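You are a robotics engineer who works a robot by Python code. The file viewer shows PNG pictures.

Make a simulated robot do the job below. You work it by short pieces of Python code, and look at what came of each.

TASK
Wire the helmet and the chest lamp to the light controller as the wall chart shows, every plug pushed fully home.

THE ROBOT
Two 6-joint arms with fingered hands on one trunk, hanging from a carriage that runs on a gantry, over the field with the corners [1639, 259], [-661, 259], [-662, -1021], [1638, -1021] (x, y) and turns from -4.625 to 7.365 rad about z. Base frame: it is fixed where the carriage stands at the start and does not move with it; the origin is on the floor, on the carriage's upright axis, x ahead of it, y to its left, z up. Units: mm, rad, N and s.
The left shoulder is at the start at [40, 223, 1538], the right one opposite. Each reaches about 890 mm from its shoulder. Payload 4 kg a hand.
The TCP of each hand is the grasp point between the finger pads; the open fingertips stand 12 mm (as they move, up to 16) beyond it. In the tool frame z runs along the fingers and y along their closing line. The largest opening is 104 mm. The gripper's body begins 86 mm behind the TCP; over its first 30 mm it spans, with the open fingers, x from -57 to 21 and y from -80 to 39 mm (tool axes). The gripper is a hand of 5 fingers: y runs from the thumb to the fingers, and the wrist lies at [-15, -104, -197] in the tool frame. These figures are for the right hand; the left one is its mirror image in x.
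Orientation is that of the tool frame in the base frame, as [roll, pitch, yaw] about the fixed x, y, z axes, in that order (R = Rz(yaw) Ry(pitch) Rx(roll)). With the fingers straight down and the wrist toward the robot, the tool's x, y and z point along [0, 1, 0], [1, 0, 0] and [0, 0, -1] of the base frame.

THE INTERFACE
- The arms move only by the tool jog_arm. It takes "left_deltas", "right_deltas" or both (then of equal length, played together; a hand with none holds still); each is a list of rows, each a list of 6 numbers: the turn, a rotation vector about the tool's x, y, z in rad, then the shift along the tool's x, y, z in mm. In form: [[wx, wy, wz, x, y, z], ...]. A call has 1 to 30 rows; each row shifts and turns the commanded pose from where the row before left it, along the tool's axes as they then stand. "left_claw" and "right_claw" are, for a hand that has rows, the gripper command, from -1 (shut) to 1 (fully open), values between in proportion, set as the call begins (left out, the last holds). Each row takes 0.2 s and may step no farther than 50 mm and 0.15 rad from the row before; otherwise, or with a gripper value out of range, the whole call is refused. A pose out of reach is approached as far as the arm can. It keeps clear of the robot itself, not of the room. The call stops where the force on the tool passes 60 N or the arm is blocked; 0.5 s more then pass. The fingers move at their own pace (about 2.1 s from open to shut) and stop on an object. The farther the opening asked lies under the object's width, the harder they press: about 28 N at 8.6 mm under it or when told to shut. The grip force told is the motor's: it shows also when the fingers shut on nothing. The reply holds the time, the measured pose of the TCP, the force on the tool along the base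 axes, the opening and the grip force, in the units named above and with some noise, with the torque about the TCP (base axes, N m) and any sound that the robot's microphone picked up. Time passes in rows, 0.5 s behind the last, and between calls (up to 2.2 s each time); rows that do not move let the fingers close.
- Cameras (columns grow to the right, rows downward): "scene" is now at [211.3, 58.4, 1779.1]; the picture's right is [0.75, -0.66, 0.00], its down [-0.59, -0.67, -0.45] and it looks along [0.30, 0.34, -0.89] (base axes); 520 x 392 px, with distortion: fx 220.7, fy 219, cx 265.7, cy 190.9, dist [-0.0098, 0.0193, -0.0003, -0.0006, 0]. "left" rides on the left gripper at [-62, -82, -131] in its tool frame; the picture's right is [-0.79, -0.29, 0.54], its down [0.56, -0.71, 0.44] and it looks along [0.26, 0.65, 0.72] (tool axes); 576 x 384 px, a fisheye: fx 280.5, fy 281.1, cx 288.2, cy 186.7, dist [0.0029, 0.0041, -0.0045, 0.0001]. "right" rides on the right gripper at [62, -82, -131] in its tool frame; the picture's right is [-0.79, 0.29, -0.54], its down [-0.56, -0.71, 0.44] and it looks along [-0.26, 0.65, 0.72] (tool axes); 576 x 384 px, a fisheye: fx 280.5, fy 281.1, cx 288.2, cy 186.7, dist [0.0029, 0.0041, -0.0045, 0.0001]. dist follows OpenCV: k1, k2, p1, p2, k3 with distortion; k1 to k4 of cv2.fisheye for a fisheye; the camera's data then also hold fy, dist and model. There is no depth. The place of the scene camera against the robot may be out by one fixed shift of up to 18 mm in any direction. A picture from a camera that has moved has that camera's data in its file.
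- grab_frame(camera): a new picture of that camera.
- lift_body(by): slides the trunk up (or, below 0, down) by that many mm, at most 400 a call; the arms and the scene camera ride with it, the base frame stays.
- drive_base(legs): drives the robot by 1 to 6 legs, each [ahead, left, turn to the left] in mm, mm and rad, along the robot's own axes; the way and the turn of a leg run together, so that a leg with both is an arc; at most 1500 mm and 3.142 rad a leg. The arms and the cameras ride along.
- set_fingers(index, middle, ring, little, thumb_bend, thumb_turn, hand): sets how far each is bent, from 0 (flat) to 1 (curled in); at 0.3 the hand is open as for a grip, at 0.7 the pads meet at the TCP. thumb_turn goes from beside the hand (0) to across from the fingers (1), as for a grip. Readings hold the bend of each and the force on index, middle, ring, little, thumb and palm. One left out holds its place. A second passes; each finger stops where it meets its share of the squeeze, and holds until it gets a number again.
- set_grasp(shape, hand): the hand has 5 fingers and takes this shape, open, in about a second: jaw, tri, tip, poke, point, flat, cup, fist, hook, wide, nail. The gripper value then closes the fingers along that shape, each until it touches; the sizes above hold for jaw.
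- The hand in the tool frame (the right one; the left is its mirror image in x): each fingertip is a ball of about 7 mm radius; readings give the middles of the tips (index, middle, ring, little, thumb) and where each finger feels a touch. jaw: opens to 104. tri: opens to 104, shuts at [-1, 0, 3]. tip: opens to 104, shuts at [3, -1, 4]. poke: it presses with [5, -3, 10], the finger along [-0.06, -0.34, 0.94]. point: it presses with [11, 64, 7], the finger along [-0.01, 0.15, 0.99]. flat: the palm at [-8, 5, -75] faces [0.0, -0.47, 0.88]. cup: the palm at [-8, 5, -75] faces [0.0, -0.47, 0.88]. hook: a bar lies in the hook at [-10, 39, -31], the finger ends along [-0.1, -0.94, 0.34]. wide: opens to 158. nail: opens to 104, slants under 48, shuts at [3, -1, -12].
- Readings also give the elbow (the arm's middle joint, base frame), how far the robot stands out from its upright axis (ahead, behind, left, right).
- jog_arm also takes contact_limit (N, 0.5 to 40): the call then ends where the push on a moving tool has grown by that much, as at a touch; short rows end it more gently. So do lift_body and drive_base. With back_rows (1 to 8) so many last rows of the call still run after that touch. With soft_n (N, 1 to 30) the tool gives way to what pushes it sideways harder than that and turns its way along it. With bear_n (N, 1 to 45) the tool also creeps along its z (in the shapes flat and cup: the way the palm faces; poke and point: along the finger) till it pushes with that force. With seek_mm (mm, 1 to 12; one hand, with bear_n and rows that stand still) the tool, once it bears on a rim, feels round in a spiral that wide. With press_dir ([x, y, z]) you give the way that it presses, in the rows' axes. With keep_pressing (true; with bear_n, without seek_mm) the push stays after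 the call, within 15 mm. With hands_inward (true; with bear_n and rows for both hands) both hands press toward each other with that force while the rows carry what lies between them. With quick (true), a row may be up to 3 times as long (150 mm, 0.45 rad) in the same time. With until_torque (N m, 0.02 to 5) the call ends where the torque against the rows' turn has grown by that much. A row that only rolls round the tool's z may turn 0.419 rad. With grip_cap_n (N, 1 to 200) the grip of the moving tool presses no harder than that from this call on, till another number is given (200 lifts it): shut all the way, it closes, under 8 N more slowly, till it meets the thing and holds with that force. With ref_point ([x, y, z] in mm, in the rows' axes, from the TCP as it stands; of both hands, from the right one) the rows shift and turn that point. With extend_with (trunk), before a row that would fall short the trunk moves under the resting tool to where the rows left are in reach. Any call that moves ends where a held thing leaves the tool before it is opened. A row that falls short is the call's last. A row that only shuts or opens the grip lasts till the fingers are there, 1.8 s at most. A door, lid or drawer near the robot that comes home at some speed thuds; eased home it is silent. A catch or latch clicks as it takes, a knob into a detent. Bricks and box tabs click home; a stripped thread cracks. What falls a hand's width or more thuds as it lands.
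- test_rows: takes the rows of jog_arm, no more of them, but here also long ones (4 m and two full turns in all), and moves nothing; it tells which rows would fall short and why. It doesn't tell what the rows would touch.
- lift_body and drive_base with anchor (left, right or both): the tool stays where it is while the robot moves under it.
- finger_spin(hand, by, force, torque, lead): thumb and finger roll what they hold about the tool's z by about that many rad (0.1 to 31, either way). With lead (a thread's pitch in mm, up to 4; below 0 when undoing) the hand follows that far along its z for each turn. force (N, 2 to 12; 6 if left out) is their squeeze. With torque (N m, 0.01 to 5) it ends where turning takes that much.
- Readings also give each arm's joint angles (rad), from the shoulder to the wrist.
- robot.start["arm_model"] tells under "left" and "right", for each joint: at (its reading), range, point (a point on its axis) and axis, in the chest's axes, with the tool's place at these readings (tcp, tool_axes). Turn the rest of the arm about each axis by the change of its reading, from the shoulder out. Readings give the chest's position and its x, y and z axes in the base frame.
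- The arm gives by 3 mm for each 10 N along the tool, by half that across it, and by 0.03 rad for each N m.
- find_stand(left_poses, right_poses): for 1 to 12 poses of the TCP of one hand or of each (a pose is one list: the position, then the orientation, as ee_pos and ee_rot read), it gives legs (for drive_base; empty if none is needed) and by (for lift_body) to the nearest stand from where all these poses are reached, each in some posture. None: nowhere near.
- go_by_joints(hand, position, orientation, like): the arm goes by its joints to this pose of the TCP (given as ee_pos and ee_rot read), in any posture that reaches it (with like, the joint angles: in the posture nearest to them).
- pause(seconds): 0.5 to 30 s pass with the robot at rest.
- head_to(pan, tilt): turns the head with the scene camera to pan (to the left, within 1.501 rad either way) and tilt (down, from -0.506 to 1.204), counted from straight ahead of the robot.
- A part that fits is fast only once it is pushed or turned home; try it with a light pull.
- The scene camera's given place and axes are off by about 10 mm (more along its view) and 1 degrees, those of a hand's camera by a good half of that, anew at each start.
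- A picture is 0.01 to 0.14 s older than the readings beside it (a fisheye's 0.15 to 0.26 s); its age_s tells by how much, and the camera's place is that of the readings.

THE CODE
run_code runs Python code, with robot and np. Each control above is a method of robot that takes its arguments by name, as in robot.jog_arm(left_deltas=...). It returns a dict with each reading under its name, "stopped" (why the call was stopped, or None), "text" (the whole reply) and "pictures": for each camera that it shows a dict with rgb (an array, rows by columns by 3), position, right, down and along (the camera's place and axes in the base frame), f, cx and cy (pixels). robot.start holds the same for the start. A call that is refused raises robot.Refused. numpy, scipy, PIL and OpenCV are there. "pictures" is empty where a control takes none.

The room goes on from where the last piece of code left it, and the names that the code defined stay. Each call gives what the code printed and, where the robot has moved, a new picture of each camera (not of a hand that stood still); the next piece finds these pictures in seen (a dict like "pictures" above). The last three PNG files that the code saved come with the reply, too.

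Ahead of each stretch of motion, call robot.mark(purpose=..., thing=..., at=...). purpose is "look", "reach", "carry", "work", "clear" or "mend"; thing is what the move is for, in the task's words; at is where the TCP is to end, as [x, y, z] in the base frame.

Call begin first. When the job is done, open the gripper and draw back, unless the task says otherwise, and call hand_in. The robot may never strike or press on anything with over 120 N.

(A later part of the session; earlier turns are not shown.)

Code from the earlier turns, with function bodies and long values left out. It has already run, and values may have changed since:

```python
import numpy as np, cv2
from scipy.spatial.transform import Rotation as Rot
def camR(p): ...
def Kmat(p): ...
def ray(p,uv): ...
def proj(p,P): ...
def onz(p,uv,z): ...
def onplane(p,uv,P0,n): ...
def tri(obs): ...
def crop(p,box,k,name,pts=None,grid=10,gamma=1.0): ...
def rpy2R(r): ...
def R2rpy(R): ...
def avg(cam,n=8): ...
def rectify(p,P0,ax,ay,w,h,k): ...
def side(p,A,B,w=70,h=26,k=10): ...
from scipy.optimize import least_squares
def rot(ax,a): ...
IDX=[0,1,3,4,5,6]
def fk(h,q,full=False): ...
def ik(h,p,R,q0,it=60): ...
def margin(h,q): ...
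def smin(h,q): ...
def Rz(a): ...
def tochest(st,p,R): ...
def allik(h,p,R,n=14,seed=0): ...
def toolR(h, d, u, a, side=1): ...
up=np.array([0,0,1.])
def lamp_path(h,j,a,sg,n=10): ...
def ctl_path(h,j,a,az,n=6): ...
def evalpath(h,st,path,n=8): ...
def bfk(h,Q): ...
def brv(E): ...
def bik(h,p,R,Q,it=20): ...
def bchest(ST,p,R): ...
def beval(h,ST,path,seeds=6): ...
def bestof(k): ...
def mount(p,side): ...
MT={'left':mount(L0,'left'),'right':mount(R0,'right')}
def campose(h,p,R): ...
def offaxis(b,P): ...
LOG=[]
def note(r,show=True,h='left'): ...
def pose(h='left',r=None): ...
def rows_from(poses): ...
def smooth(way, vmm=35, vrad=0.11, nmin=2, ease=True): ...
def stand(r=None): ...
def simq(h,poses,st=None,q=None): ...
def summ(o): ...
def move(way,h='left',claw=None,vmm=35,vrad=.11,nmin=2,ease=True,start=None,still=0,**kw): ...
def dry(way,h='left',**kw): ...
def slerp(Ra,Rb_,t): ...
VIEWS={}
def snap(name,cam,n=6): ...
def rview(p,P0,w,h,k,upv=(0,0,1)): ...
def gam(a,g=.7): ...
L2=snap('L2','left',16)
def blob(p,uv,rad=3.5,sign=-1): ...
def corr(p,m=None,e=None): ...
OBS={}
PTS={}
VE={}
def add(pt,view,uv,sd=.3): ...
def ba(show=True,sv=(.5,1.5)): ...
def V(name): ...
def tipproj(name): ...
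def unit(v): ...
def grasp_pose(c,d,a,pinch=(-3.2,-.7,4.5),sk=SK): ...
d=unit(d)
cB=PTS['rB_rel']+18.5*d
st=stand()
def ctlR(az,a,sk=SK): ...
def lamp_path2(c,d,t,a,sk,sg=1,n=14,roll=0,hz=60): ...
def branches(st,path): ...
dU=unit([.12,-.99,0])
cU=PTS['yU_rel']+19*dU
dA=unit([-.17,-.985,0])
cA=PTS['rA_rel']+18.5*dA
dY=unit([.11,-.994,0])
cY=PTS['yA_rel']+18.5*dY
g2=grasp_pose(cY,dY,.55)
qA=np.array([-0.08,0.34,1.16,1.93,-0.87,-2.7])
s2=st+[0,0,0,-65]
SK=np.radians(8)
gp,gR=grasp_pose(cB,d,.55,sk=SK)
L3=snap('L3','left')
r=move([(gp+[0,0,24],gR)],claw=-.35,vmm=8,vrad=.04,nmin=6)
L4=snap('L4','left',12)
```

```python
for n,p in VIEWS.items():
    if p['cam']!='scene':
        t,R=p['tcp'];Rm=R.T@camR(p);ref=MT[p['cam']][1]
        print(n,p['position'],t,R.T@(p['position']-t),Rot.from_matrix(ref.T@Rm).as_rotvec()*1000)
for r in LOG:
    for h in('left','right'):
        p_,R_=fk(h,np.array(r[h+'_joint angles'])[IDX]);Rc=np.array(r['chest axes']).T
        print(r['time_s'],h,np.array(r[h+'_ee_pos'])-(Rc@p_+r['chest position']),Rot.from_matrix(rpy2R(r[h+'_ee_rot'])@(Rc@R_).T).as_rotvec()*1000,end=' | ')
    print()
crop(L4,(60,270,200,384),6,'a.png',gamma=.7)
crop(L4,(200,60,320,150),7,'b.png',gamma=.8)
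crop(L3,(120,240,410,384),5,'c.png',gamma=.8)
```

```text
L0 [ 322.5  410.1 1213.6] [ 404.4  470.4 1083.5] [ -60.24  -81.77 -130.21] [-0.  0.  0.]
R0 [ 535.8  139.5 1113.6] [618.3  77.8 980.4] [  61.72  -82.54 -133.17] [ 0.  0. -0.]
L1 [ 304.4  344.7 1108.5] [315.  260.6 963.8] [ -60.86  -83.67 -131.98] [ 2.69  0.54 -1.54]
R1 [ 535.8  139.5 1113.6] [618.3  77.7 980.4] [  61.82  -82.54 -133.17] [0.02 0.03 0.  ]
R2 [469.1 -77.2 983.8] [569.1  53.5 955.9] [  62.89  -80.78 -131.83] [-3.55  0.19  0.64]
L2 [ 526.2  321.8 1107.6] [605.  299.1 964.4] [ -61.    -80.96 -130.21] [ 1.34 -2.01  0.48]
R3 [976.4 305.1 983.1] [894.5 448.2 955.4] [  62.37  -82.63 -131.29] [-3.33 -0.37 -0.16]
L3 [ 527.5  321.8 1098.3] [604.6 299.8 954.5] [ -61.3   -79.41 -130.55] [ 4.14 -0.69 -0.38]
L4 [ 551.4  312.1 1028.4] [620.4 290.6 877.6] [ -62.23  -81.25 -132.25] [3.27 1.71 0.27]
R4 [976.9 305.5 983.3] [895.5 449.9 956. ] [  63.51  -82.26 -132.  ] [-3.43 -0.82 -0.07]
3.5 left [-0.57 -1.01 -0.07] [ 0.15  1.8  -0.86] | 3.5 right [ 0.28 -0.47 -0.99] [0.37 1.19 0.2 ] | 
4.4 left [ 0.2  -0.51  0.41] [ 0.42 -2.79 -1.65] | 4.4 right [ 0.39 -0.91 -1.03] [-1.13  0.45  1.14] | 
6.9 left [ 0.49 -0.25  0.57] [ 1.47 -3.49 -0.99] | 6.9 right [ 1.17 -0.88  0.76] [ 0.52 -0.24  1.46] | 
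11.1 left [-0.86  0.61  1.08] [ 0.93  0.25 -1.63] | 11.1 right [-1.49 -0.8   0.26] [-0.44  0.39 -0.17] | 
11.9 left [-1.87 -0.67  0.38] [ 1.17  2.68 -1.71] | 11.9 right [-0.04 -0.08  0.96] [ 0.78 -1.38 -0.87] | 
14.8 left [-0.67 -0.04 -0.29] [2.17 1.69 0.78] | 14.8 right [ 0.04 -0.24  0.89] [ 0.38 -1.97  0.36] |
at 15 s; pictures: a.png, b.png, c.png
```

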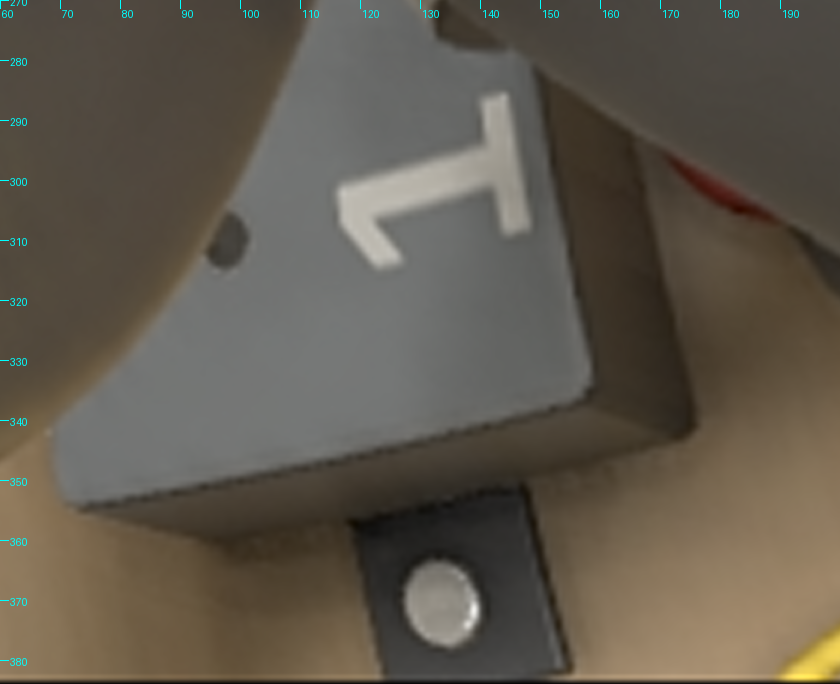

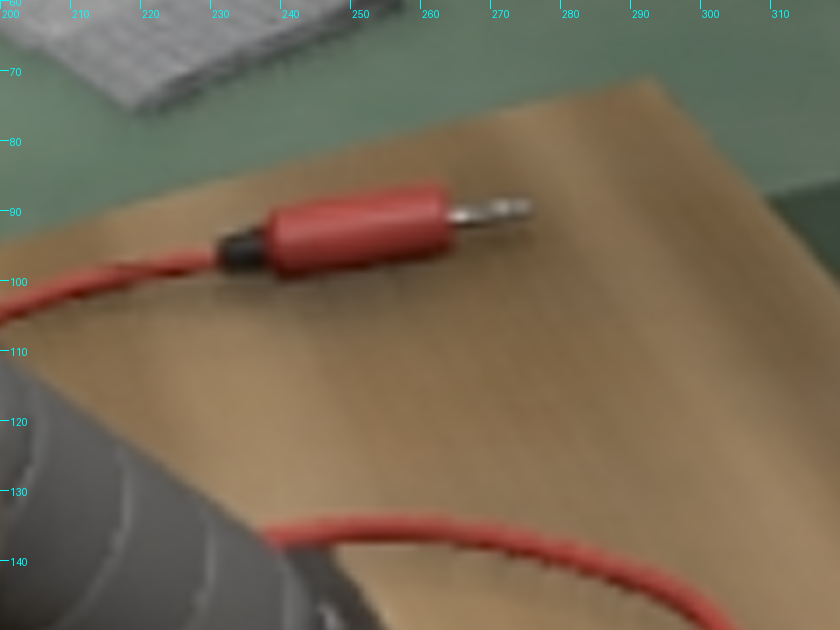

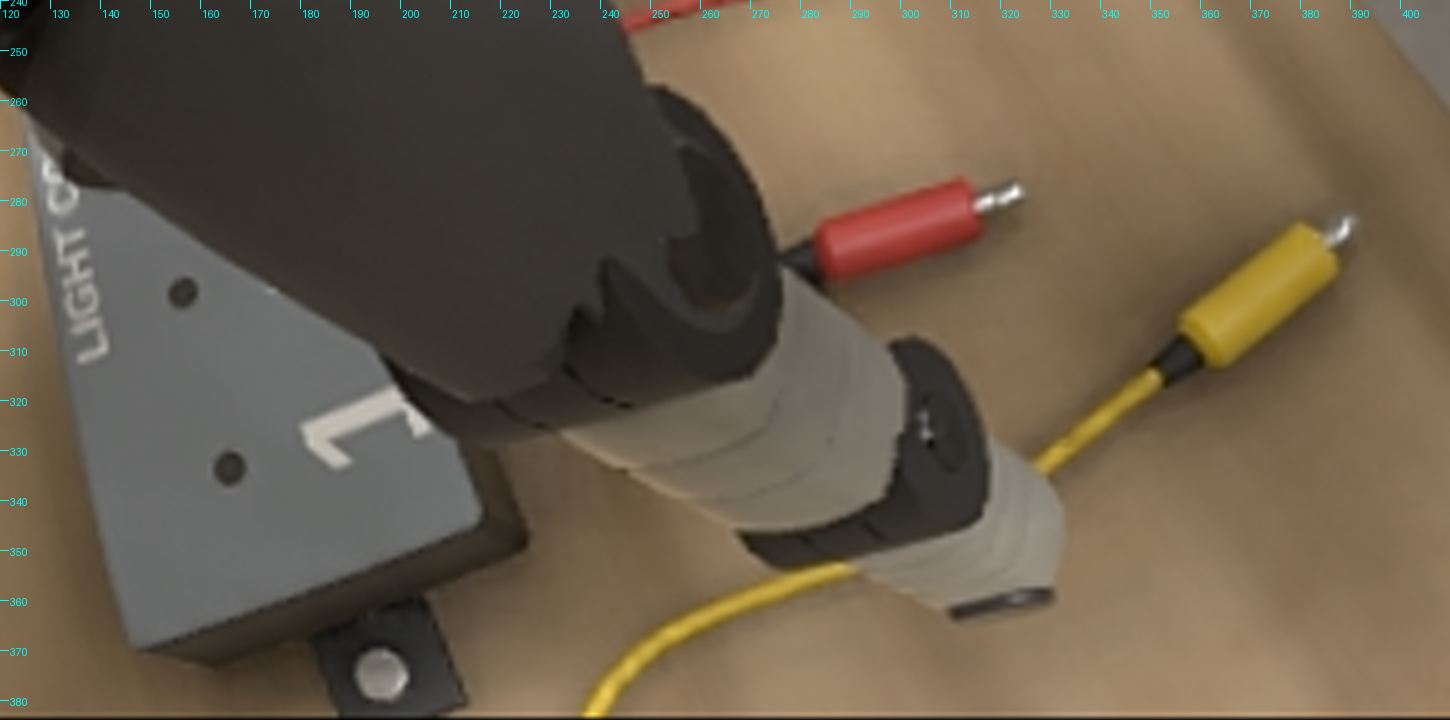

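```python
def ortho(R): U,_,Vt=np.linalg.svd(R);return U@Vt
def fuse():
    global MT
    for h in('left','right'):
        vs=[p for p in VIEWS.values() if p['cam']==h]
        for p in vs:
            if 'raw' not in p: p['raw']=(p['position'].copy(),ortho(camR(p)),p['tcp'])
        m=np.mean([p['raw'][2][1].T@(p['raw'][0]-p['raw'][2][0]) for p in vs],0);Rm=ortho(np.mean([p['raw'][2][1].T@p['raw'][1] for p in vs],0));MT[h]=(m,Rm)
        for p in vs:
            c,Rc,(t,R)=p['raw'];Rf=ortho(R+Rc@Rm.T);cf=(c+t+R@m)/2;Rcf=Rf@Rm
            p.update(position=cf,right=Rcf[:,0],down=Rcf[:,1],along=Rcf[:,2]);p['tcp']=(cf-Rf@m,Rf)
def handpose(name):
    # pose of the hand that goes with the adjusted view
    p=VIEWS[name];q=corr(p,np.zeros(6),VE.get(name));m,Rm=MT[p['cam']];R=camR(q)@Rm.T;return q['position']-R@m,R
def toolcam(h='left',m6=None):
    b=dict(VIEWS['L0' if h=='left' else 'R0']);m,Rm=MT[h];b.update(position=m,right=Rm[:,0],down=Rm[:,1],along=Rm[:,2]);return corr(b,m6)
fuse()
TIPOBS=[]
src=open('lib5.py').read()
src=src[src.index('def ba('):].replace("        if all('h%d'%i","        for P_,uv_,sd_ in TIPOBS: out.append((proj(toolcam('left',M[0]),P_)-uv_)/sd_)\n        if all('h%d'%i")
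exec(src)
add('h1','L3',blob(L3,(166,333.6),5),.2);add('h2','L3',blob(L3,(156.6,298.6),5),.2);add('h1','L4',(97.7,309.6),.35)
for n,v,uv in[('screwL','L3',(196.2,374.8)),('screwL','L4',(133.7,370.4)),('ctrl_fL','L3',(216.6,344)),('ctrl_bL','L3',(147,369.8)),('ctrl_fL','L4',(159.3,335.8)),('ctrl_bL','L4',(70.5,354.5)),
 ('rB_tip','L3',(324.6,277.8)),('yA_tip','L3',(391.2,283.6)),('yA_rel','L3',(356,312)),('rB_rel','L3',(280.4,292.4)),('rB_tip','L4',(322,261)),('yA_tip','L4',(410.7,277.7)),('yA_rel','L4',(360,312.7)),
 ('rA_tip','L4',(276.5,89.5)),('rA_rel','L4',(234.7,95.7)),('corner','L4',(293.2,70.5)),('corner','L2',(287.3,125.3)),('rA_tip','L2',(276.3,146.5))]: add(n,v,uv,.6)
for k in[('Cb_fL','R2'),('Hb_fR','R3'),('ctrl_bL','R2'),('ctrl_fL','R3')]: OBS.pop(k)
ba(sv=(.55,1.3))
print(proj(toolcam(),L4['tips'][[0,4]]),proj(toolcam(),L2['tips'][[0,4]]))
```

```text
left [ 4.37  0.75  9.42  4.57  6.47 -0.37] +- [1.15 1.16 1.17 2.28 2.97 2.72]
right [ 3.28  0.74  6.07 -3.35 -6.69 -0.15] +- [1.46 0.95 1.14 2.42 1.87 2.23]
scene [11.08  0.77 24.01  3.44  3.35  6.35] +- [7.19 6.54 3.24 6.65 7.37 3.51]
L0 [-0.02  0.4  -0.02 -0.68  0.27 -0.28] rms 0.25 []
L2 [-1.14 -0.21  0.63  0.55 -1.57  0.31] rms 0.27 []
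L3 [ 0.21  0.07  0.4   0.15  0.18 -0.43] rms 0.22 []
L4 [ 0.86 -0.23 -1.15  0.08  1.14  0.39] rms 0.31 []
R0 [ 0.01  0.03  0.09 -0.58  0.21  0.43] rms 0.26 []
R2 [-0.46  0.25 -0.11 -0.22 -1.05 -0.3 ] rms 0.45 [('ctrl_fL', [1.0, -0.2]), ('ctrl_fR', [1.2, 0.5])]
R3 [ 0.53 -0.27  0.11  0.73  0.62 -0.13] rms 0.28 [('ctrl_fR', [1.0, 0.2])]
S0 [-0.35  0.02 -0.   -0.13 -2.51  0.27] rms 0.28 []
S2 [ 0.38 -0.02  0.04  0.16  2.58 -0.22] rms 0.26 []
Cb_fL [582.89 568.21 894.03] +- [1.23 1.25 1.76]
Cb_fR [644.15 568.04 893.61] +- [1.13 1.22 1.67]
Hb_fL [384.44 468.73 893.68] +- [0.99 1.28 2.01]
Hb_fR [447.44 468.98 893.39] +- [1.06 1.27 1.99]
belt [768.6  566.59 882.08] +- [0.95 1.24 1.54]
chest [614.11 567.02 881.7 ] +- [0.87 1.   1.54]
corner [855.79 181.23 843.38] +- [2.11 1.06 2.02]
ctrl_bL [594.72 436.24 872.27] +- [0.74 0.93 1.52]
ctrl_bR [782.22 436.6  871.85] +- [0.93 0.99 1.51]
ctrl_fL [594.81 369.23 872.06] +- [0.65 0.83 1.51]
ctrl_fR [781.92 369.67 871.55] +- [0.89 0.9  1.51]
h1 [619.55 408.66 872.34] +- [0.63 0.8  1.47]
h2 [654.3  408.6  872.35] +- [0.62 0.78 1.47]
h3 [689.05 408.54 872.36] +- [0.62 0.78 1.47]
h4 [723.8  408.5  872.36] +- [0.64 0.78 1.47]
h5 [758.55 408.45 872.37] +- [0.68 0.8  1.46]
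rA_rel [821.48 266.51 849.4 ] +- [1.65 0.91 1.86]
rA_tip [812.96 219.93 849.76] +- [1.19 0.87 1.62]
rB_rel [620.74 303.84 850.97] +- [0.79 0.84 1.76]
rB_tip [613.04 262.25 849.91] +- [0.64 0.76 1.55]
screwL [582.44 403.29 848.45] +- [0.78 1.01 2.02]
slot [415.47 467.81 881.6 ] +- [0.81 1.09 1.62]
yA_rel [571.17 255.85 849.92] +- [0.63 0.8  1.61]
yA_tip [575.91 213.56 850.01] +- [0.59 0.77 1.47]
yU_rel [442.52 240.98 850.53] +- [1.26 1.54 3.14]
yU_tip [447.94 199.19 850.09] +- [0.81 1.22 1.57]
[[280.91 211.53]
 [293.14 288.01]] [[269.65 170.66]
 [313.72 350.92]]
at 15 s; pictures: none, as the robot has not moved
```

```python
PIN=(-3.3,-.6,3.5)
d=PTS['rB_tip']-PTS['rB_rel'];d[2]=0;d=unit(d);cB=PTS['rB_rel']+18.5*d;cB[2]=851.5
gp,gR=grasp_pose(cB,d,.55,pinch=PIN,sk=SK);hp4=handpose('L4');print(gp,hp4[0],pose()[0])
print('tips z',(gp+np.array([[-7.8,23.3,4.4],[-.1,-24.7,2.6]])@gR.T))
robot.mark(purpose='reach',thing='red lead, controller plug',at=[float(x) for x in gp])
ps=smooth([hp4,(gp+[0,0,8],gR)],6,.03,3,False)+[(gp+[0,0,z],gR) for z in(5,3,1.5,0,-1.5,-3,-4)]
r=note(robot.jog_arm(left_deltas=rows_from(ps),contact_limit=2.5))
print(r['left_finger forces'],r['left_fingertips'])
L5=snap('L5','left',10)
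crop(L5,(200,150,420,340),5,'a.png',gamma=.8)
```

```text
[618.36 290.23 852.73] [619.68 289.47 879.45] [620.4 290.6 877.6]
tips z [[641.   279.82 851.32]
 [593.52 290.38 852.36]]
t 17.5 stop: stopped in row 11 (left hand): the force on the tool changed by as much as was asked; the commanded pose now lies on the row's line, as far along as the tool got | left [618.9, 291.2, 850.8] [-3.053, 0.542, 1.556] F [-0.5, -0.1, 2.8] T [-0.03, 0.06, 0.0] gap 33.3 grip 0.0
   extra {'left_touch': [None, None, None, None, [5.2, -26.3, 11.0]], "left joints allow a turn about the tool's z of": [0.175, -3.142], 'stopped in row 11 (left hand)': "the force on the tool changed by as much as was asked; the commanded pose now lies on the row's line, as far along as the tool got"}
[0.0, 0.0, 0.1, 0.0, 2.5, 0.0] [[-7.8, 23.3, 4.4], [9.7, -3.8, -47.4], [26.1, -6.5, -54.8], [42.2, -10.2, -61.6], [-0.1, -24.7, 2.6]]
L5 mount [ -62.23  -80.63 -131.59]
at 17 s; pictures: scene, left, a.png
```

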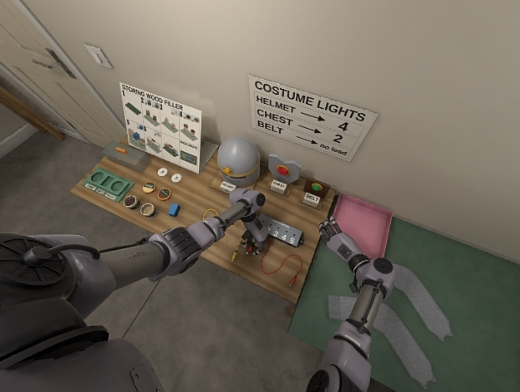

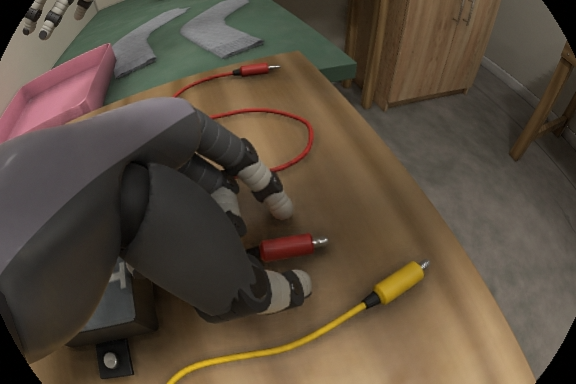

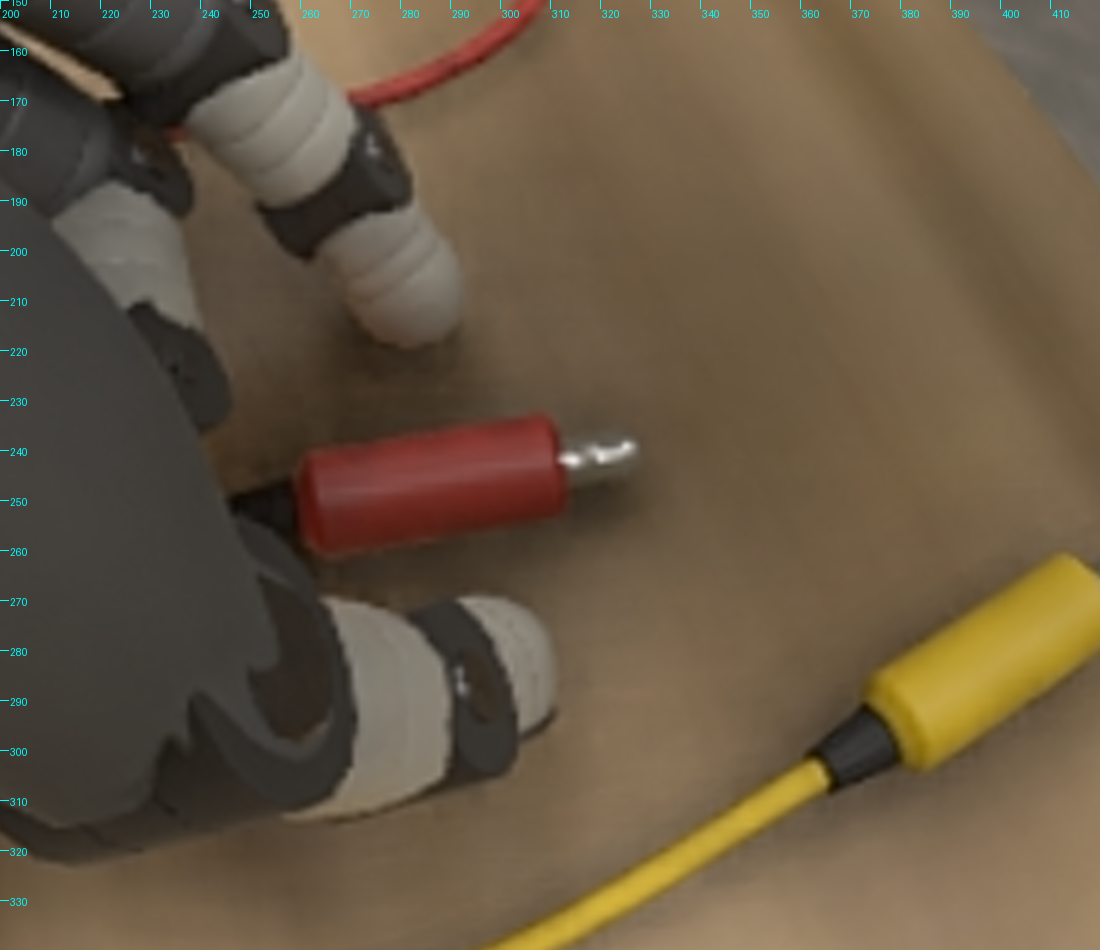

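```python
t,R=pose()
r=note(robot.jog_arm(left_deltas=[[0,0,0,*(R.T@[0,0,.7])]]+[[0]*6]*5,left_claw=-1))
print(r['left_finger forces'],r['left_fingertips'],r['left_bend'])
L6=snap('L6','left',10)
crop(L6,(220,170,360,310),7,'a.png',gamma=.8)
```

```text
t 20.2 stop: None | left [619.5, 290.7, 851.9] [-3.053, 0.544, 1.556] F [-0.9, -0.8, 6.2] T [-0.01, 0.02, -0.01] gap 5.7 grip 28.5
   extra {'left_mean force': [-0.54, -1.43, 5.92], 'left_touch': [[-2.9, 3.4, 3.6], None, None, None, [2.5, -4.4, 2.9]], 'right_mean force': [-0.08, -0.06, -0.1], "left joints allow a turn about the tool's z of": [0.175, -3.142]}
[24.8, 0.0, 0.0, 0.1, 25.8, 0.0] [[-6.2, 6.1, 3.4], [10.3, -3.1, -58.1], [27.7, -5.2, -65.1], [43.1, -8.7, -70.4], [4.3, -7.2, 1.1]] [0.71, 1.0, 1.0, 1.0, 0.67, 1.0]
L6 mount [ -61.94  -81.78 -131.94]
at 20 s; pictures: scene, left, a.png
```

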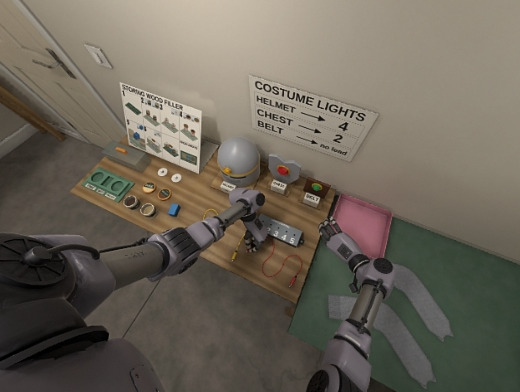

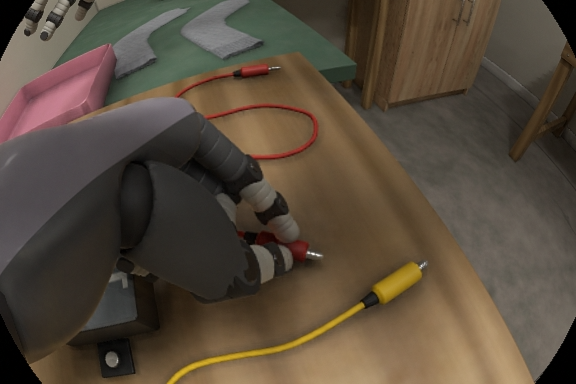

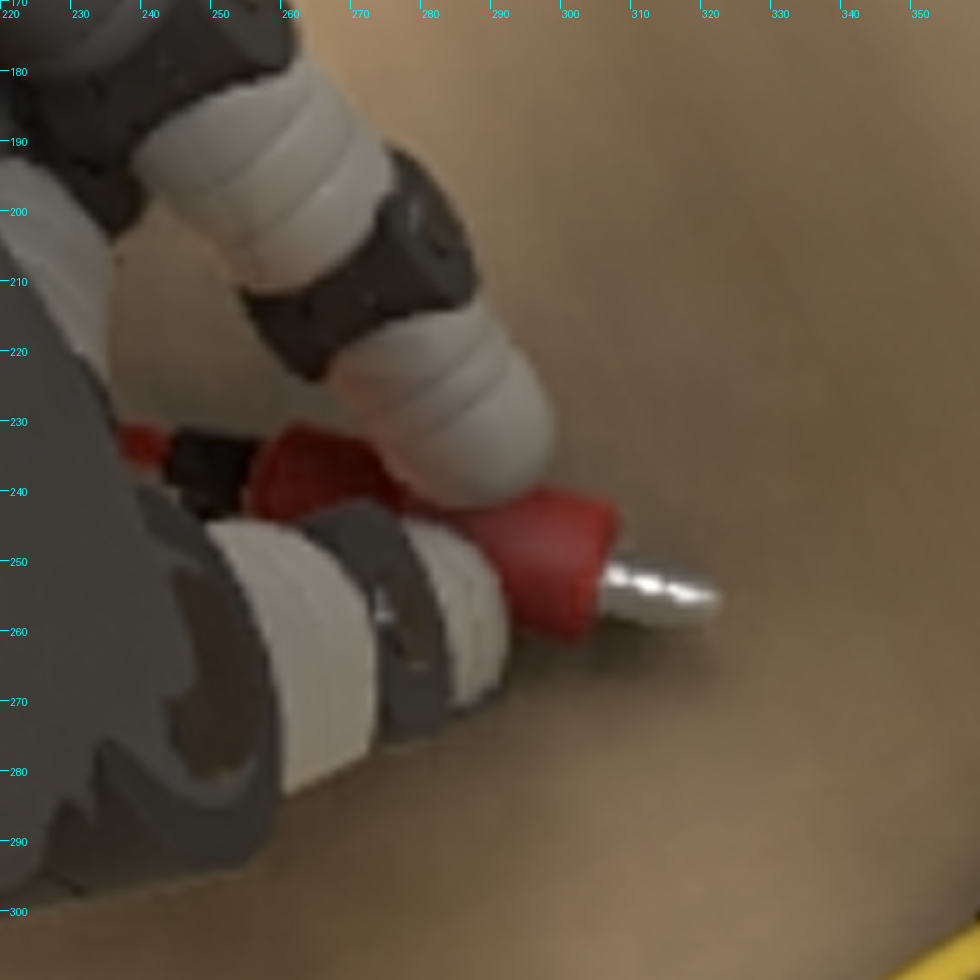

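```python
fuse()
tc=toolcam();print(proj(tc,L6['tips'][[0,4]]))
for n,v,uv in[('yA_tip','L5',(428.5,262.3)),('yA_rel','L5',(371,299)),('rB_tip','L5',(327.5,239.6))]: pass
crop(L5,(60,250,200,384),5,'a.png',gamma=.7)
crop(L5,(340,230,450,330),8,'b.png',gamma=.8)
t,R=L6['tcp']
for z in(848,850,852):
    A=onz(V('L6'),(322.6,255.6),z);B=onz(V('L6'),(250,237),z);dd=unit(A-B);print(z,A,B,np.linalg.norm(A-B),dd,'tool',R.T@(A-t),R.T@(B-t),R.T@dd)
    for tp in L6['tips'][[0,4]]:
        w=t+R@tp-B;w-=dd*(w@dd);print('    tip off axis',w,np.linalg.norm(w))
t,R=L5['tcp']
for z in(848,850,852):
    A=onz(V('L5'),(327.5,239.6),z);B=onz(V('L5'),(253,252),z);print(z,A,B,np.linalg.norm(A-B),unit(A-B))
```

```text
[[286.16 235.67]
 [275.8  263.29]]
848 [607.55 268.25 848.  ] [633.96 303.08 848.  ] 43.70978319519213 [-0.6 -0.8  0. ] tool [-17.3  -10.09  16.46] [12.86 14.1  -3.93] [-0.69 -0.55  0.47]
    tip off axis [ 3.78 -2.87  4.19] 6.331367408194795
    tip off axis [-9.68  7.34  1.73] 12.273754316007293
850 [606.81 268.75 850.  ] [632.86 303.11 850.  ] 43.11129640078158 [-0.6 -0.8  0. ] tool [-17.91 -11.01  14.57] [11.84 12.85 -5.54] [-0.69 -0.55  0.47]
    tip off axis [ 4.49 -3.41  2.19] 6.0487660155608935
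    tip off axis [-8.97  6.8  -0.27] 11.261355916747634
852 [606.07 269.25 852.  ] [631.76 303.13 852.  ] 42.512809606371036 [-0.6 -0.8  0. ] tool [-18.52 -11.92  12.67] [10.81 11.61 -7.16] [-0.69 -0.55  0.47]
    tip off axis [ 5.2  -3.95  0.19] 6.533109177109995
    tip off axis [-8.26  6.26 -2.27] 10.61055216815839
848 [615.04 261.91 848.  ] [623.31 304.33 848.  ] 43.22180560967666 [-0.19 -0.98  0.  ]
850 [614.19 262.5  850.  ] [622.35 304.34 850.  ] 42.625139443366656 [-0.19 -0.98  0.  ]
852 [613.34 263.1  852.  ] [621.39 304.35 852.  ] 42.02847327705662 [-0.19 -0.98  0.  ]
at 20 s; pictures: a.png, b.png
```

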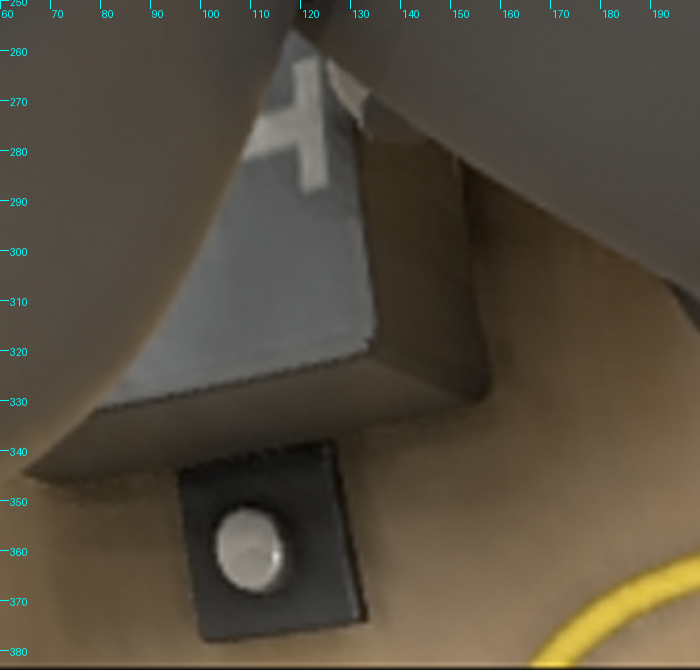

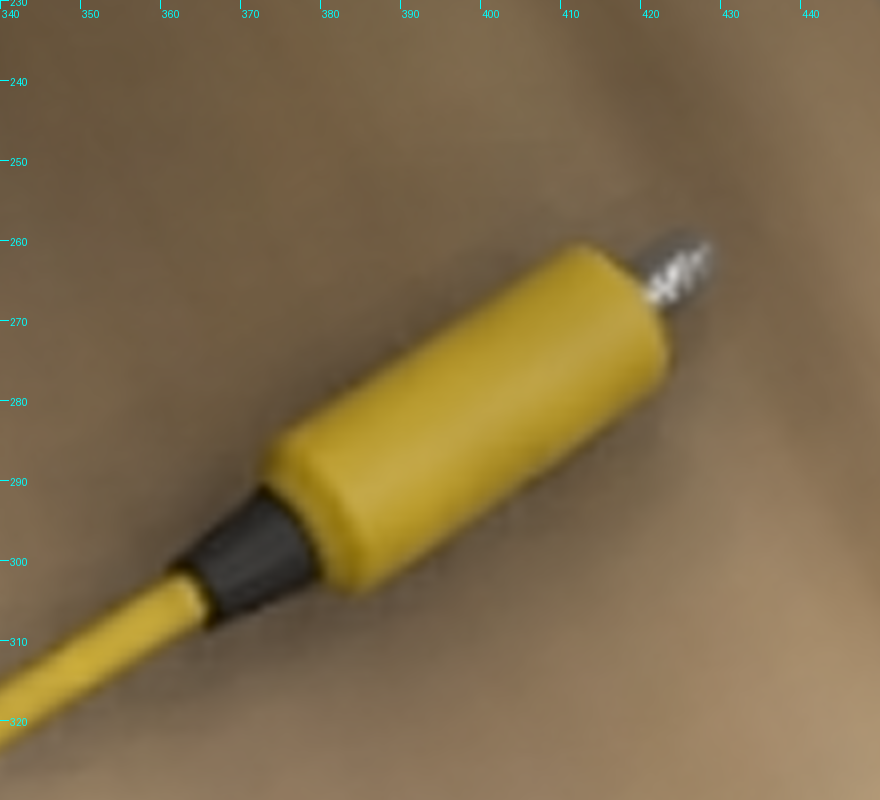

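```python
robot.mark(purpose='mend',thing='red lead, controller plug (square it in the pinch)',at=[float(x) for x in pose()[0]])
r=note(robot.set_fingers(hand='left',thumb_turn=0.92))
print(r['left_shape'],r['left_finger forces'],r['left_fingertips'],r['left_bend'])
L7=snap('L7','left',10)
crop(L7,(220,170,360,310),7,'a.png',gamma=.8)
```

```text
t 21.5 stop: None | left [618.9, 290.9, 851.4] [-3.055, 0.541, 1.555] F [0.7, 0.4, -0.3] T [0.01, 0.0, 0.02] gap 18.2 grip 0.0
   extra {'left_mean force': [-0.02, -0.04, 3.89], 'right_mean force': [-0.01, 0.2, 0.01]}
fingers [0.0, 0.1, 0.0, 0.0, 0.0, 0.0] [[-4.2, -16.3, -9.0], [10.3, -3.1, -58.1], [26.7, -4.6, -64.9], [42.4, -7.0, -71.1], [-17.9, 14.4, -11.6]] [0.79, 1.0, 1.0, 1.0, 0.85, 0.89]
L7 mount [ -61.85  -82.12 -130.87]
at 21 s; pictures: scene, left, a.png
```

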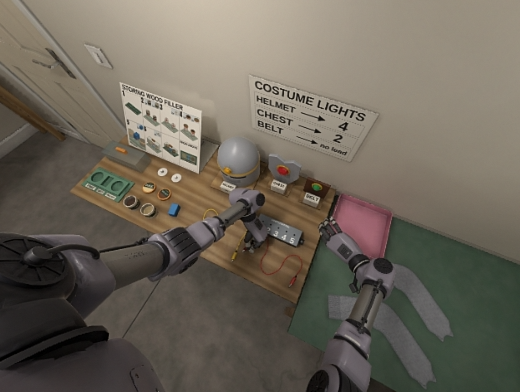

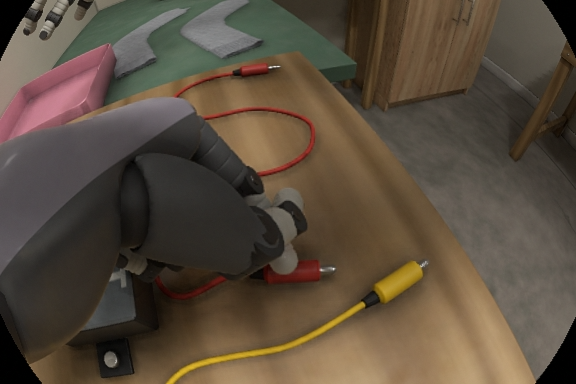

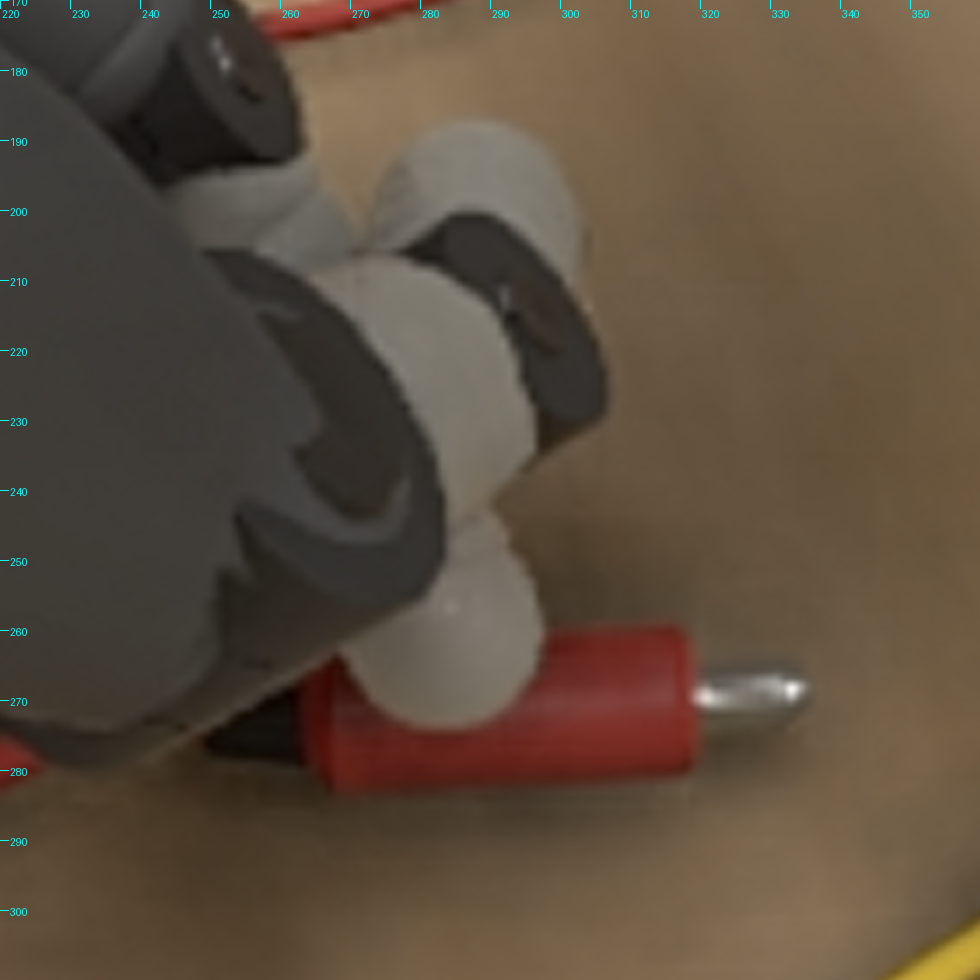

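```python
def circfit(p,c,r,a0,a1,w=2.5,show=None):
    g=p['rgb'].astype(np.float32);c=np.array(c,float)
    for it in range(3):
        pts=[]
        for a in np.radians(np.linspace(a0,a1,30)):
            u=np.array([np.cos(a),np.sin(a)]);rr=np.arange(r-w-1,r+w+1,.1);xy=(c+rr[:,None]*u).astype(np.float32)
            v=cv2.remap(g,xy[None,:,0],xy[None,:,1],cv2.INTER_CUBIC)[0];ch=(v[:,0]-v[:,2])/(v.sum(1)+1)
            gr=np.abs(ch[10:]-ch[:-10]);pts.append(c+u*rr[5+gr.argmax()])
        pts=np.array(pts);s_=least_squares(lambda x:np.hypot(*(pts-x[:2]).T)-x[2],[*c,r],loss='soft_l1',f_scale=.3).x;c=s_[:2];r=s_[2];w=1.5
    return c,r
fuse();tc=toolcam();IO=[]
for v,c,r,a0,a1 in[('L2',(271.5,166.5),9.5,-40,110),('L1',(271.5,166.5),9.5,-40,110),('L4',(282,208),10.5,-30,130),('L5',(282,208),10.5,-30,130),('L6',(288,231),11.3,-30,110),('L7',(283.5,260),14,-10,160)]:
    c,r=circfit(VIEWS[v],c,r,a0,a1);T=VIEWS[v]['tips'][0];dist=np.linalg.norm(T-tc['position'])
    print(v,T,c,'r px %.1f mm %.1f'%(r,r*dist/281),'pred',proj(tc,T),'res mm',(proj(tc,T)-c)*dist/281,VIEWS[v]['tips'][4],proj(tc,VIEWS[v]['tips'][4]));IO.append((T,c))
for v in('L5','L6','L7'):
    print(v,proj(V(v),[PTS[k] for k in('screwL','yA_tip','yA_rel','rA_tip','rA_rel','corner','ctrl_fL')]).ravel())
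crop(L5,(220,40,320,90),8,'a.png',gamma=.8)
crop(L7,(220,40,320,90),8,'b.png',gamma=.8)
```

```text
L2 [-10.9  56.5   2.8] [272.97 166.27] r px 8.5 mm 5.8 pred [269.48 170.94] res mm [-2.35  3.15] [  0.3 -59.5   1.7] [313.51 350.96]
L1 [-10.9  56.5   2.8] [271.21 166.98] r px 9.8 mm 6.6 pred [269.48 170.94] res mm [-1.16  2.67] [  0.1 -59.2   2.2] [314.15 350.21]
L4 [-7.8 23.3  4.4] [282.82 207.38] r px 10.2 mm 6.2 pred [280.73 211.78] res mm [-1.26  2.66] [ -0.1 -24.7   2.6] [292.96 288.17]
L5 [-7.8 23.3  4.4] [281.53 208.17] r px 11.4 mm 6.9 pred [280.73 211.78] res mm [-0.48  2.19] [ -0.1 -24.7   2.6] [292.96 288.17]
L6 [-6.2  6.1  3.4] [287.89 231.37] r px 11.5 mm 6.6 pred [285.93 235.52] res mm [-1.12  2.37] [ 4.3 -7.2  1.1] [275.57 263.13]
L7 [ -4.2 -16.3  -9. ] [283.11 259.89] r px 14.9 mm 7.4 pred [282.16 266.01] res mm [-0.47  3.06] [-17.9  14.4 -11.6] [283.47 203.1 ]
L5 [110.05 361.39 429.71 262.44 372.4  301.87 280.54  65.66 236.37  72.01 298.84  50.06 135.   321.04]
L6 [110.94 361.65 428.87 263.72 371.76 302.84 280.78  66.85 236.7   73.13 299.05  51.17 136.04 321.66]
L7 [109.47 360.19 428.3  261.54 370.92 300.81 279.77  65.76 235.73  72.15 298.1   50.19 134.24 319.65]
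at 21 s; pictures: a.png, b.png
```

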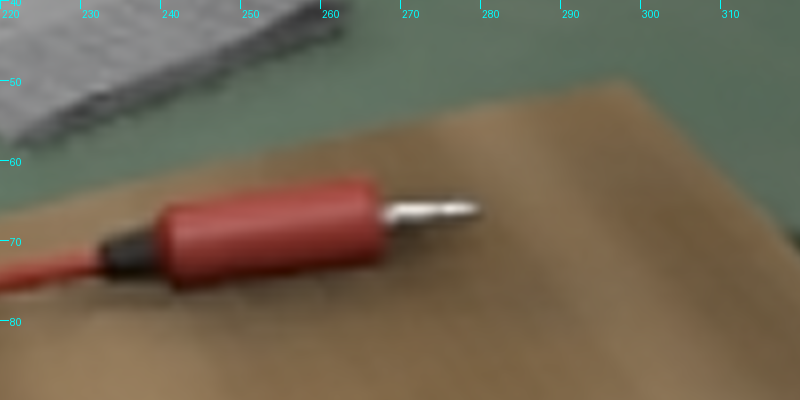

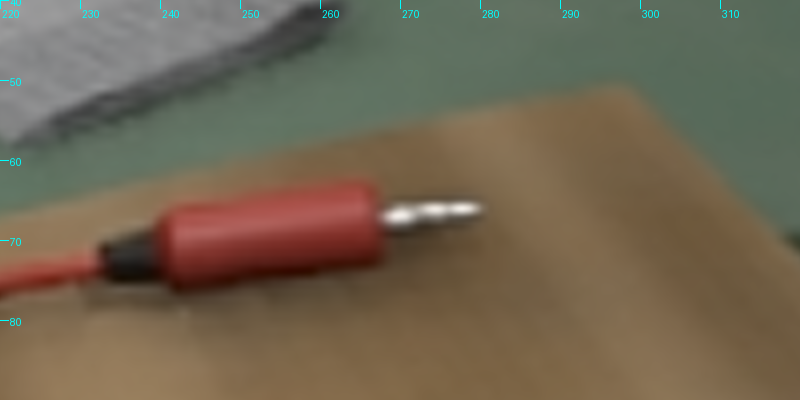

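```python
TIPOBS[:]=[(T,c,.7) for T,c in IO[1:]]
for n,uv in[('screwL',(110,360)),('yA_tip',(428.8,262)),('yA_rel',(371.2,301.2)),('rA_tip',(280,66)),('rA_rel',(236.3,72)),('corner',(298.3,49.5)),('ctrl_fL',(135,320)),('rB_tip',(327.5,239.6)),('rB_rel',(253.3,252))]:
    add(n,'L5',uv,.6)
    if not n.startswith('rB'): add(n,'L7',np.array(uv)+[.2,.3],.8)
ba(sv=(.55,1.3))
tc=toolcam();print(tc['position'],[(proj(tc,T)-c).round(1) for T,c in IO])
t,R=handpose('L5');print('L5 hand',t,'tips',t+L5['tips'][[0,4]]@R.T,'touch',t+R@[5.2,-26.3,11])
```

```text
left [ 3.32  3.37 10.26  4.71  7.64 -1.57] +- [0.47 0.41 0.82 2.07 2.46 2.59]
right [ 1.18  1.23  7.09 -2.83 -6.87 -0.57] +- [0.97 0.92 0.94 2.37 1.87 2.13]
scene [10.75  0.05 25.23  2.69  2.97  6.06] +- [7.21 6.56 3.03 6.66 7.43 3.48]
L0 [ 0.32  0.38  0.13 -0.92  0.98 -0.19] rms 0.24 []
L2 [-1.13 -0.3   0.68  0.75 -1.61  0.29] rms 0.28 []
L3 [ 0.23 -0.02  0.47  0.34  0.18 -0.48] rms 0.25 []
L4 [ 0.75 -0.43 -0.83  0.37  1.12  0.45] rms 0.29 []
L5 [ 0.32  0.03 -0.27 -0.08  0.29  0.11] rms 0.19 []
L7 [-0.35 -0.5   0.22  0.27 -0.43 -0.1 ] rms 0.17 []
R0 [-0.02  0.24  0.03 -0.92  0.13  0.21] rms 0.27 []
R2 [-0.53 -0.3  -0.25  0.95 -1.1  -0.09] rms 0.44 [('ctrl_fL', [0.9, -0.3]), ('ctrl_fR', [1.2, 0.5])]
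R3 [ 0.59  0.08  0.34 -0.1   0.74 -0.14] rms 0.29 [('ctrl_fR', [1.0, 0.2])]
S0 [-0.4   0.1  -0.02 -0.56 -3.17  0.31] rms 0.29 []
S2 [ 0.43 -0.1   0.05  0.58  3.26 -0.27] rms 0.27 []
Cb_fL [582.14 570.08 891.5 ] +- [1.16 0.98 1.26]
Cb_fR [643.48 569.9  891.06] +- [1.06 0.96 1.13]
Hb_fL [383.36 470.53 891.07] +- [0.88 0.93 1.54]
Hb_fR [446.55 470.76 890.78] +- [0.98 0.94 1.53]
belt [768.09 568.63 879.51] +- [0.87 1.01 0.94]
chest [613.39 568.9  879.13] +- [0.76 0.64 0.91]
corner [854.86 182.59 841.72] +- [1.86 0.87 1.43]
ctrl_bL [594.08 437.77 869.7 ] +- [0.61 0.62 0.88]
ctrl_bR [781.83 438.17 869.29] +- [0.87 0.78 0.88]
ctrl_fL [594.12 370.61 869.46] +- [0.51 0.44 0.88]
ctrl_fR [781.55 371.08 869.  ] +- [0.83 0.67 0.89]
h1 [618.97 410.15 869.78] +- [0.51 0.43 0.8 ]
h2 [653.76 410.09 869.79] +- [0.5  0.42 0.8 ]
h3 [688.56 410.03 869.8 ] +- [0.51 0.44 0.8 ]
h4 [723.35 409.98 869.81] +- [0.55 0.47 0.8 ]
h5 [758.15 409.94 869.81] +- [0.6  0.51 0.8 ]
rA_rel [821.   267.63 846.97] +- [1.54 0.63 1.26]
rA_tip [812.74 221.13 847.08] +- [1.08 0.63 1.02]
rB_rel [620.34 305.19 848.53] +- [0.68 0.43 1.25]
rB_tip [612.61 263.44 847.45] +- [0.52 0.41 0.93]
screwL [581.9  404.84 845.52] +- [0.62 0.71 1.36]
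slot [414.47 469.51 878.98] +- [0.69 0.7  1.  ]
yA_rel [570.46 257.08 847.34] +- [0.49 0.46 1.04]
yA_tip [575.2  214.62 847.5 ] +- [0.48 0.5  0.82]
yU_rel [441.54 241.98 848.13] +- [1.21 1.46 2.95]
yU_tip [447.36 199.97 847.53] +- [0.77 1.13 1.02]
[ -59.56  -78.15 -120.56] [array([-2.3,  0.7]), array([-0.5,  0. ]), array([-0.7,  0.2]), array([ 0.6, -0.6]), array([-0.5, -0.1]), array([0.7, 1.5])]
L5 hand [619.   290.74 851.3 ] tips [[641.66 280.38 849.8 ]
 [594.17 290.83 851.01]] touch [591.83 291.17 841.23]
at 21 s; pictures: none, as the robot has not moved
```

```python
ZT=841.4
A=onz(V('L7'),(335.5,268.3),ZT+5.9);B=onz(V('L7'),(256.5,274.5),ZT+5.9);d=unit(A-B);cB=A-24.5*d;print(A,B,np.linalg.norm(A-B),d,cB)
def grasp2(c,d,a,ti,tt,dz=2.6):
    # frame in which the line thumb->index is square to the plug, the index dz lower than the thumb
    R=toolR('left',d,up,a);d=unit(d);L=np.array(ti)-np.array(tt);n=np.linalg.norm(L)
    side=np.cross(up,d);w=side*np.sqrt(n*n-dz*dz)-up*dz
    Rf=Rot.align_vectors([w/n],[R@L/n])[0].as_matrix()@R
    mid=(np.array(ti)+np.array(tt))/2
    return np.array([c[0],c[1],ZT+7+dz/2])-Rf@mid,Rf
gp,gR=grasp2(cB,d,.55,(-6.5,12.5,4.2),(-6.5,-14,2.8));print(gp,R2rpy(gR))
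robot.mark(purpose='mend',thing='red lead, controller plug (grip anew)',at=[float(x) for x in gp])
h7=handpose('L7');summ(simq('left',smooth([h7,(gp+[0,0,20],gR),(gp,gR)])))
r=move([(h7[0]+[0,0,12],slerp(h7[1],gR,.15)),(gp+[0,0,20],gR)],start=h7,vmm=10,vrad=.07,ease=False,grip_cap_n=16)
r=note(robot.set_fingers(hand='left',index=.58,thumb_bend=.56,thumb_turn=.96))
print(r['left_shape'],r['left_finger forces'],r['left_fingertips'],r['left_bend'])
L8=snap('L8','left',10)
crop(L8,(220,170,380,330),6,'a.png',gamma=.8,pts=np.vstack([proj(toolcam(),L8['tips'][[0,4]]),proj(V('L8'),[A,B])]))
```

```text
[595.41 266.62 847.3 ] [607.81 307.67 847.3 ] 42.88214946783356 [-0.29 -0.96  0.  ] [602.49 290.08 847.3 ]
[605.13 297.   849.27] [-3.08  0.55  1.34]
ok True margin 0.33 sing 0.44 maxdq 0.13 q end [ 0.34  0.17  0.73  0.78 -1.6  -1.52]
t 22.8 stop: None | left [604.7, 296.9, 869.8] [-3.084, 0.546, 1.339] F [-0.6, 0.7, -0.5] T [0.0, 0.01, -0.01] gap 18.1 grip 0.1
   extra {"left joints allow a turn about the tool's z of": [0.175, -3.491]}
t 24.0 stop: None | left [604.5, 297.3, 869.8] [-3.084, 0.544, 1.339] F [0.1, 0.1, -0.1] T [0.0, 0.01, 0.03] gap 5.4 grip 0.0
   extra {'left_mean force': [0.09, -0.27, 0.08], 'right_mean force': [0.28, 0.09, 0.2]}
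fingers [0.0, 0.0, 0.1, 0.0, 0.0, 0.1] [[-3.9, -13.2, -7.0], [10.3, -3.1, -58.1], [26.7, -4.6, -64.9], [42.4, -7.0, -71.1], [-15.7, 4.5, -3.2]] [0.78, 1.0, 1.0, 1.0, 0.75, 0.91]
L8 mount [ -61.44  -80.96 -131.01]
at 24 s; pictures: scene, left, a.png
```

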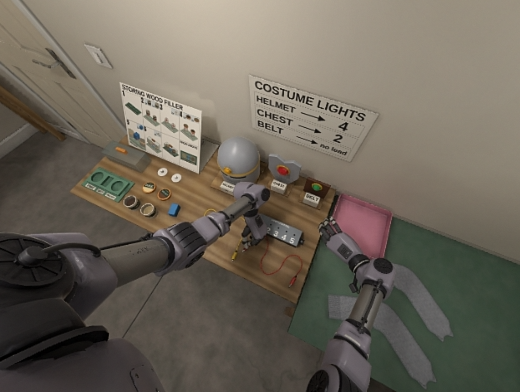

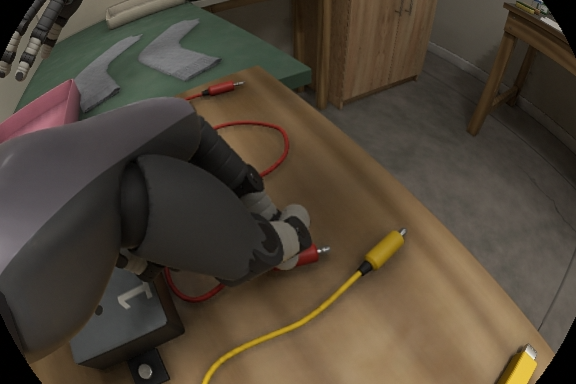

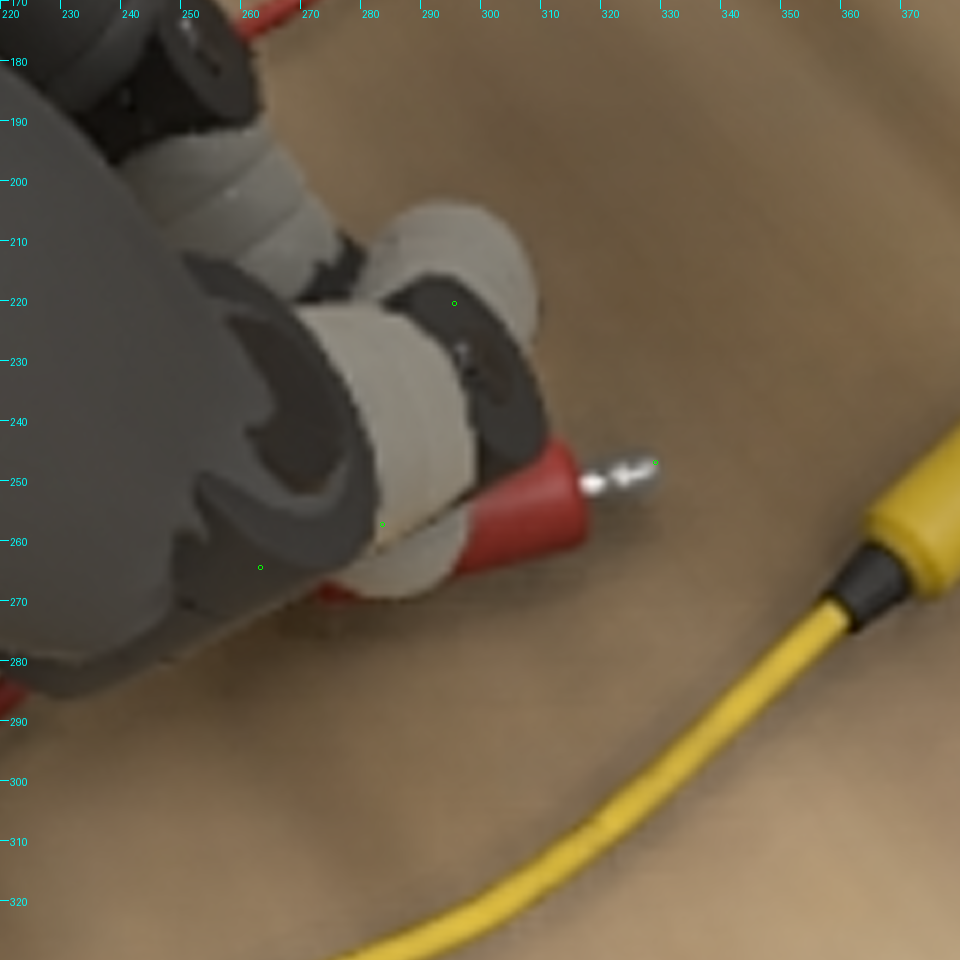

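```python
r=note(robot.set_fingers(hand='left',index=.58,thumb_bend=.56,thumb_turn=.85))
print(r['left_shape'],r['left_finger forces'],r['left_fingertips'],r['left_bend'])
if r['left_bend'][0]<.66 and r['left_bend'][4]<.66:
    r=note(robot.set_fingers(hand='left',thumb_turn=.95))
    print(r['left_shape'],r['left_finger forces'],r['left_fingertips'],r['left_bend'])
L8=snap('L8','left',10)
crop(L8,(220,170,380,330),6,'a.png',gamma=.8,pts=np.vstack([proj(toolcam(),L8['tips'][[0,4]]),proj(V('L8'),[A,B])]))
```

```text
t 25.3 stop: None | left [604.6, 297.3, 869.8] [-3.084, 0.544, 1.339] F [-1.0, -0.7, -0.2] T [-0.01, -0.02, 0.0] gap 26.4 grip 0.0
   extra {'left_mean force': [0.09, -0.16, 0.14], 'right_mean force': [0.01, 0.05, -0.07]}
fingers [0.0, 0.0, 0.1, 0.0, 0.0, 0.1] [[-6.1, 11.1, 2.4], [10.3, -3.1, -58.1], [26.7, -4.6, -64.9], [42.4, -7.0, -71.1], [-19.7, -27.9, 3.8]] [0.69, 1.0, 1.0, 1.0, 0.57, 0.86]
L8 mount [ -61.44  -80.96 -131.01]
at 25 s; pictures: scene, left, a.png
```

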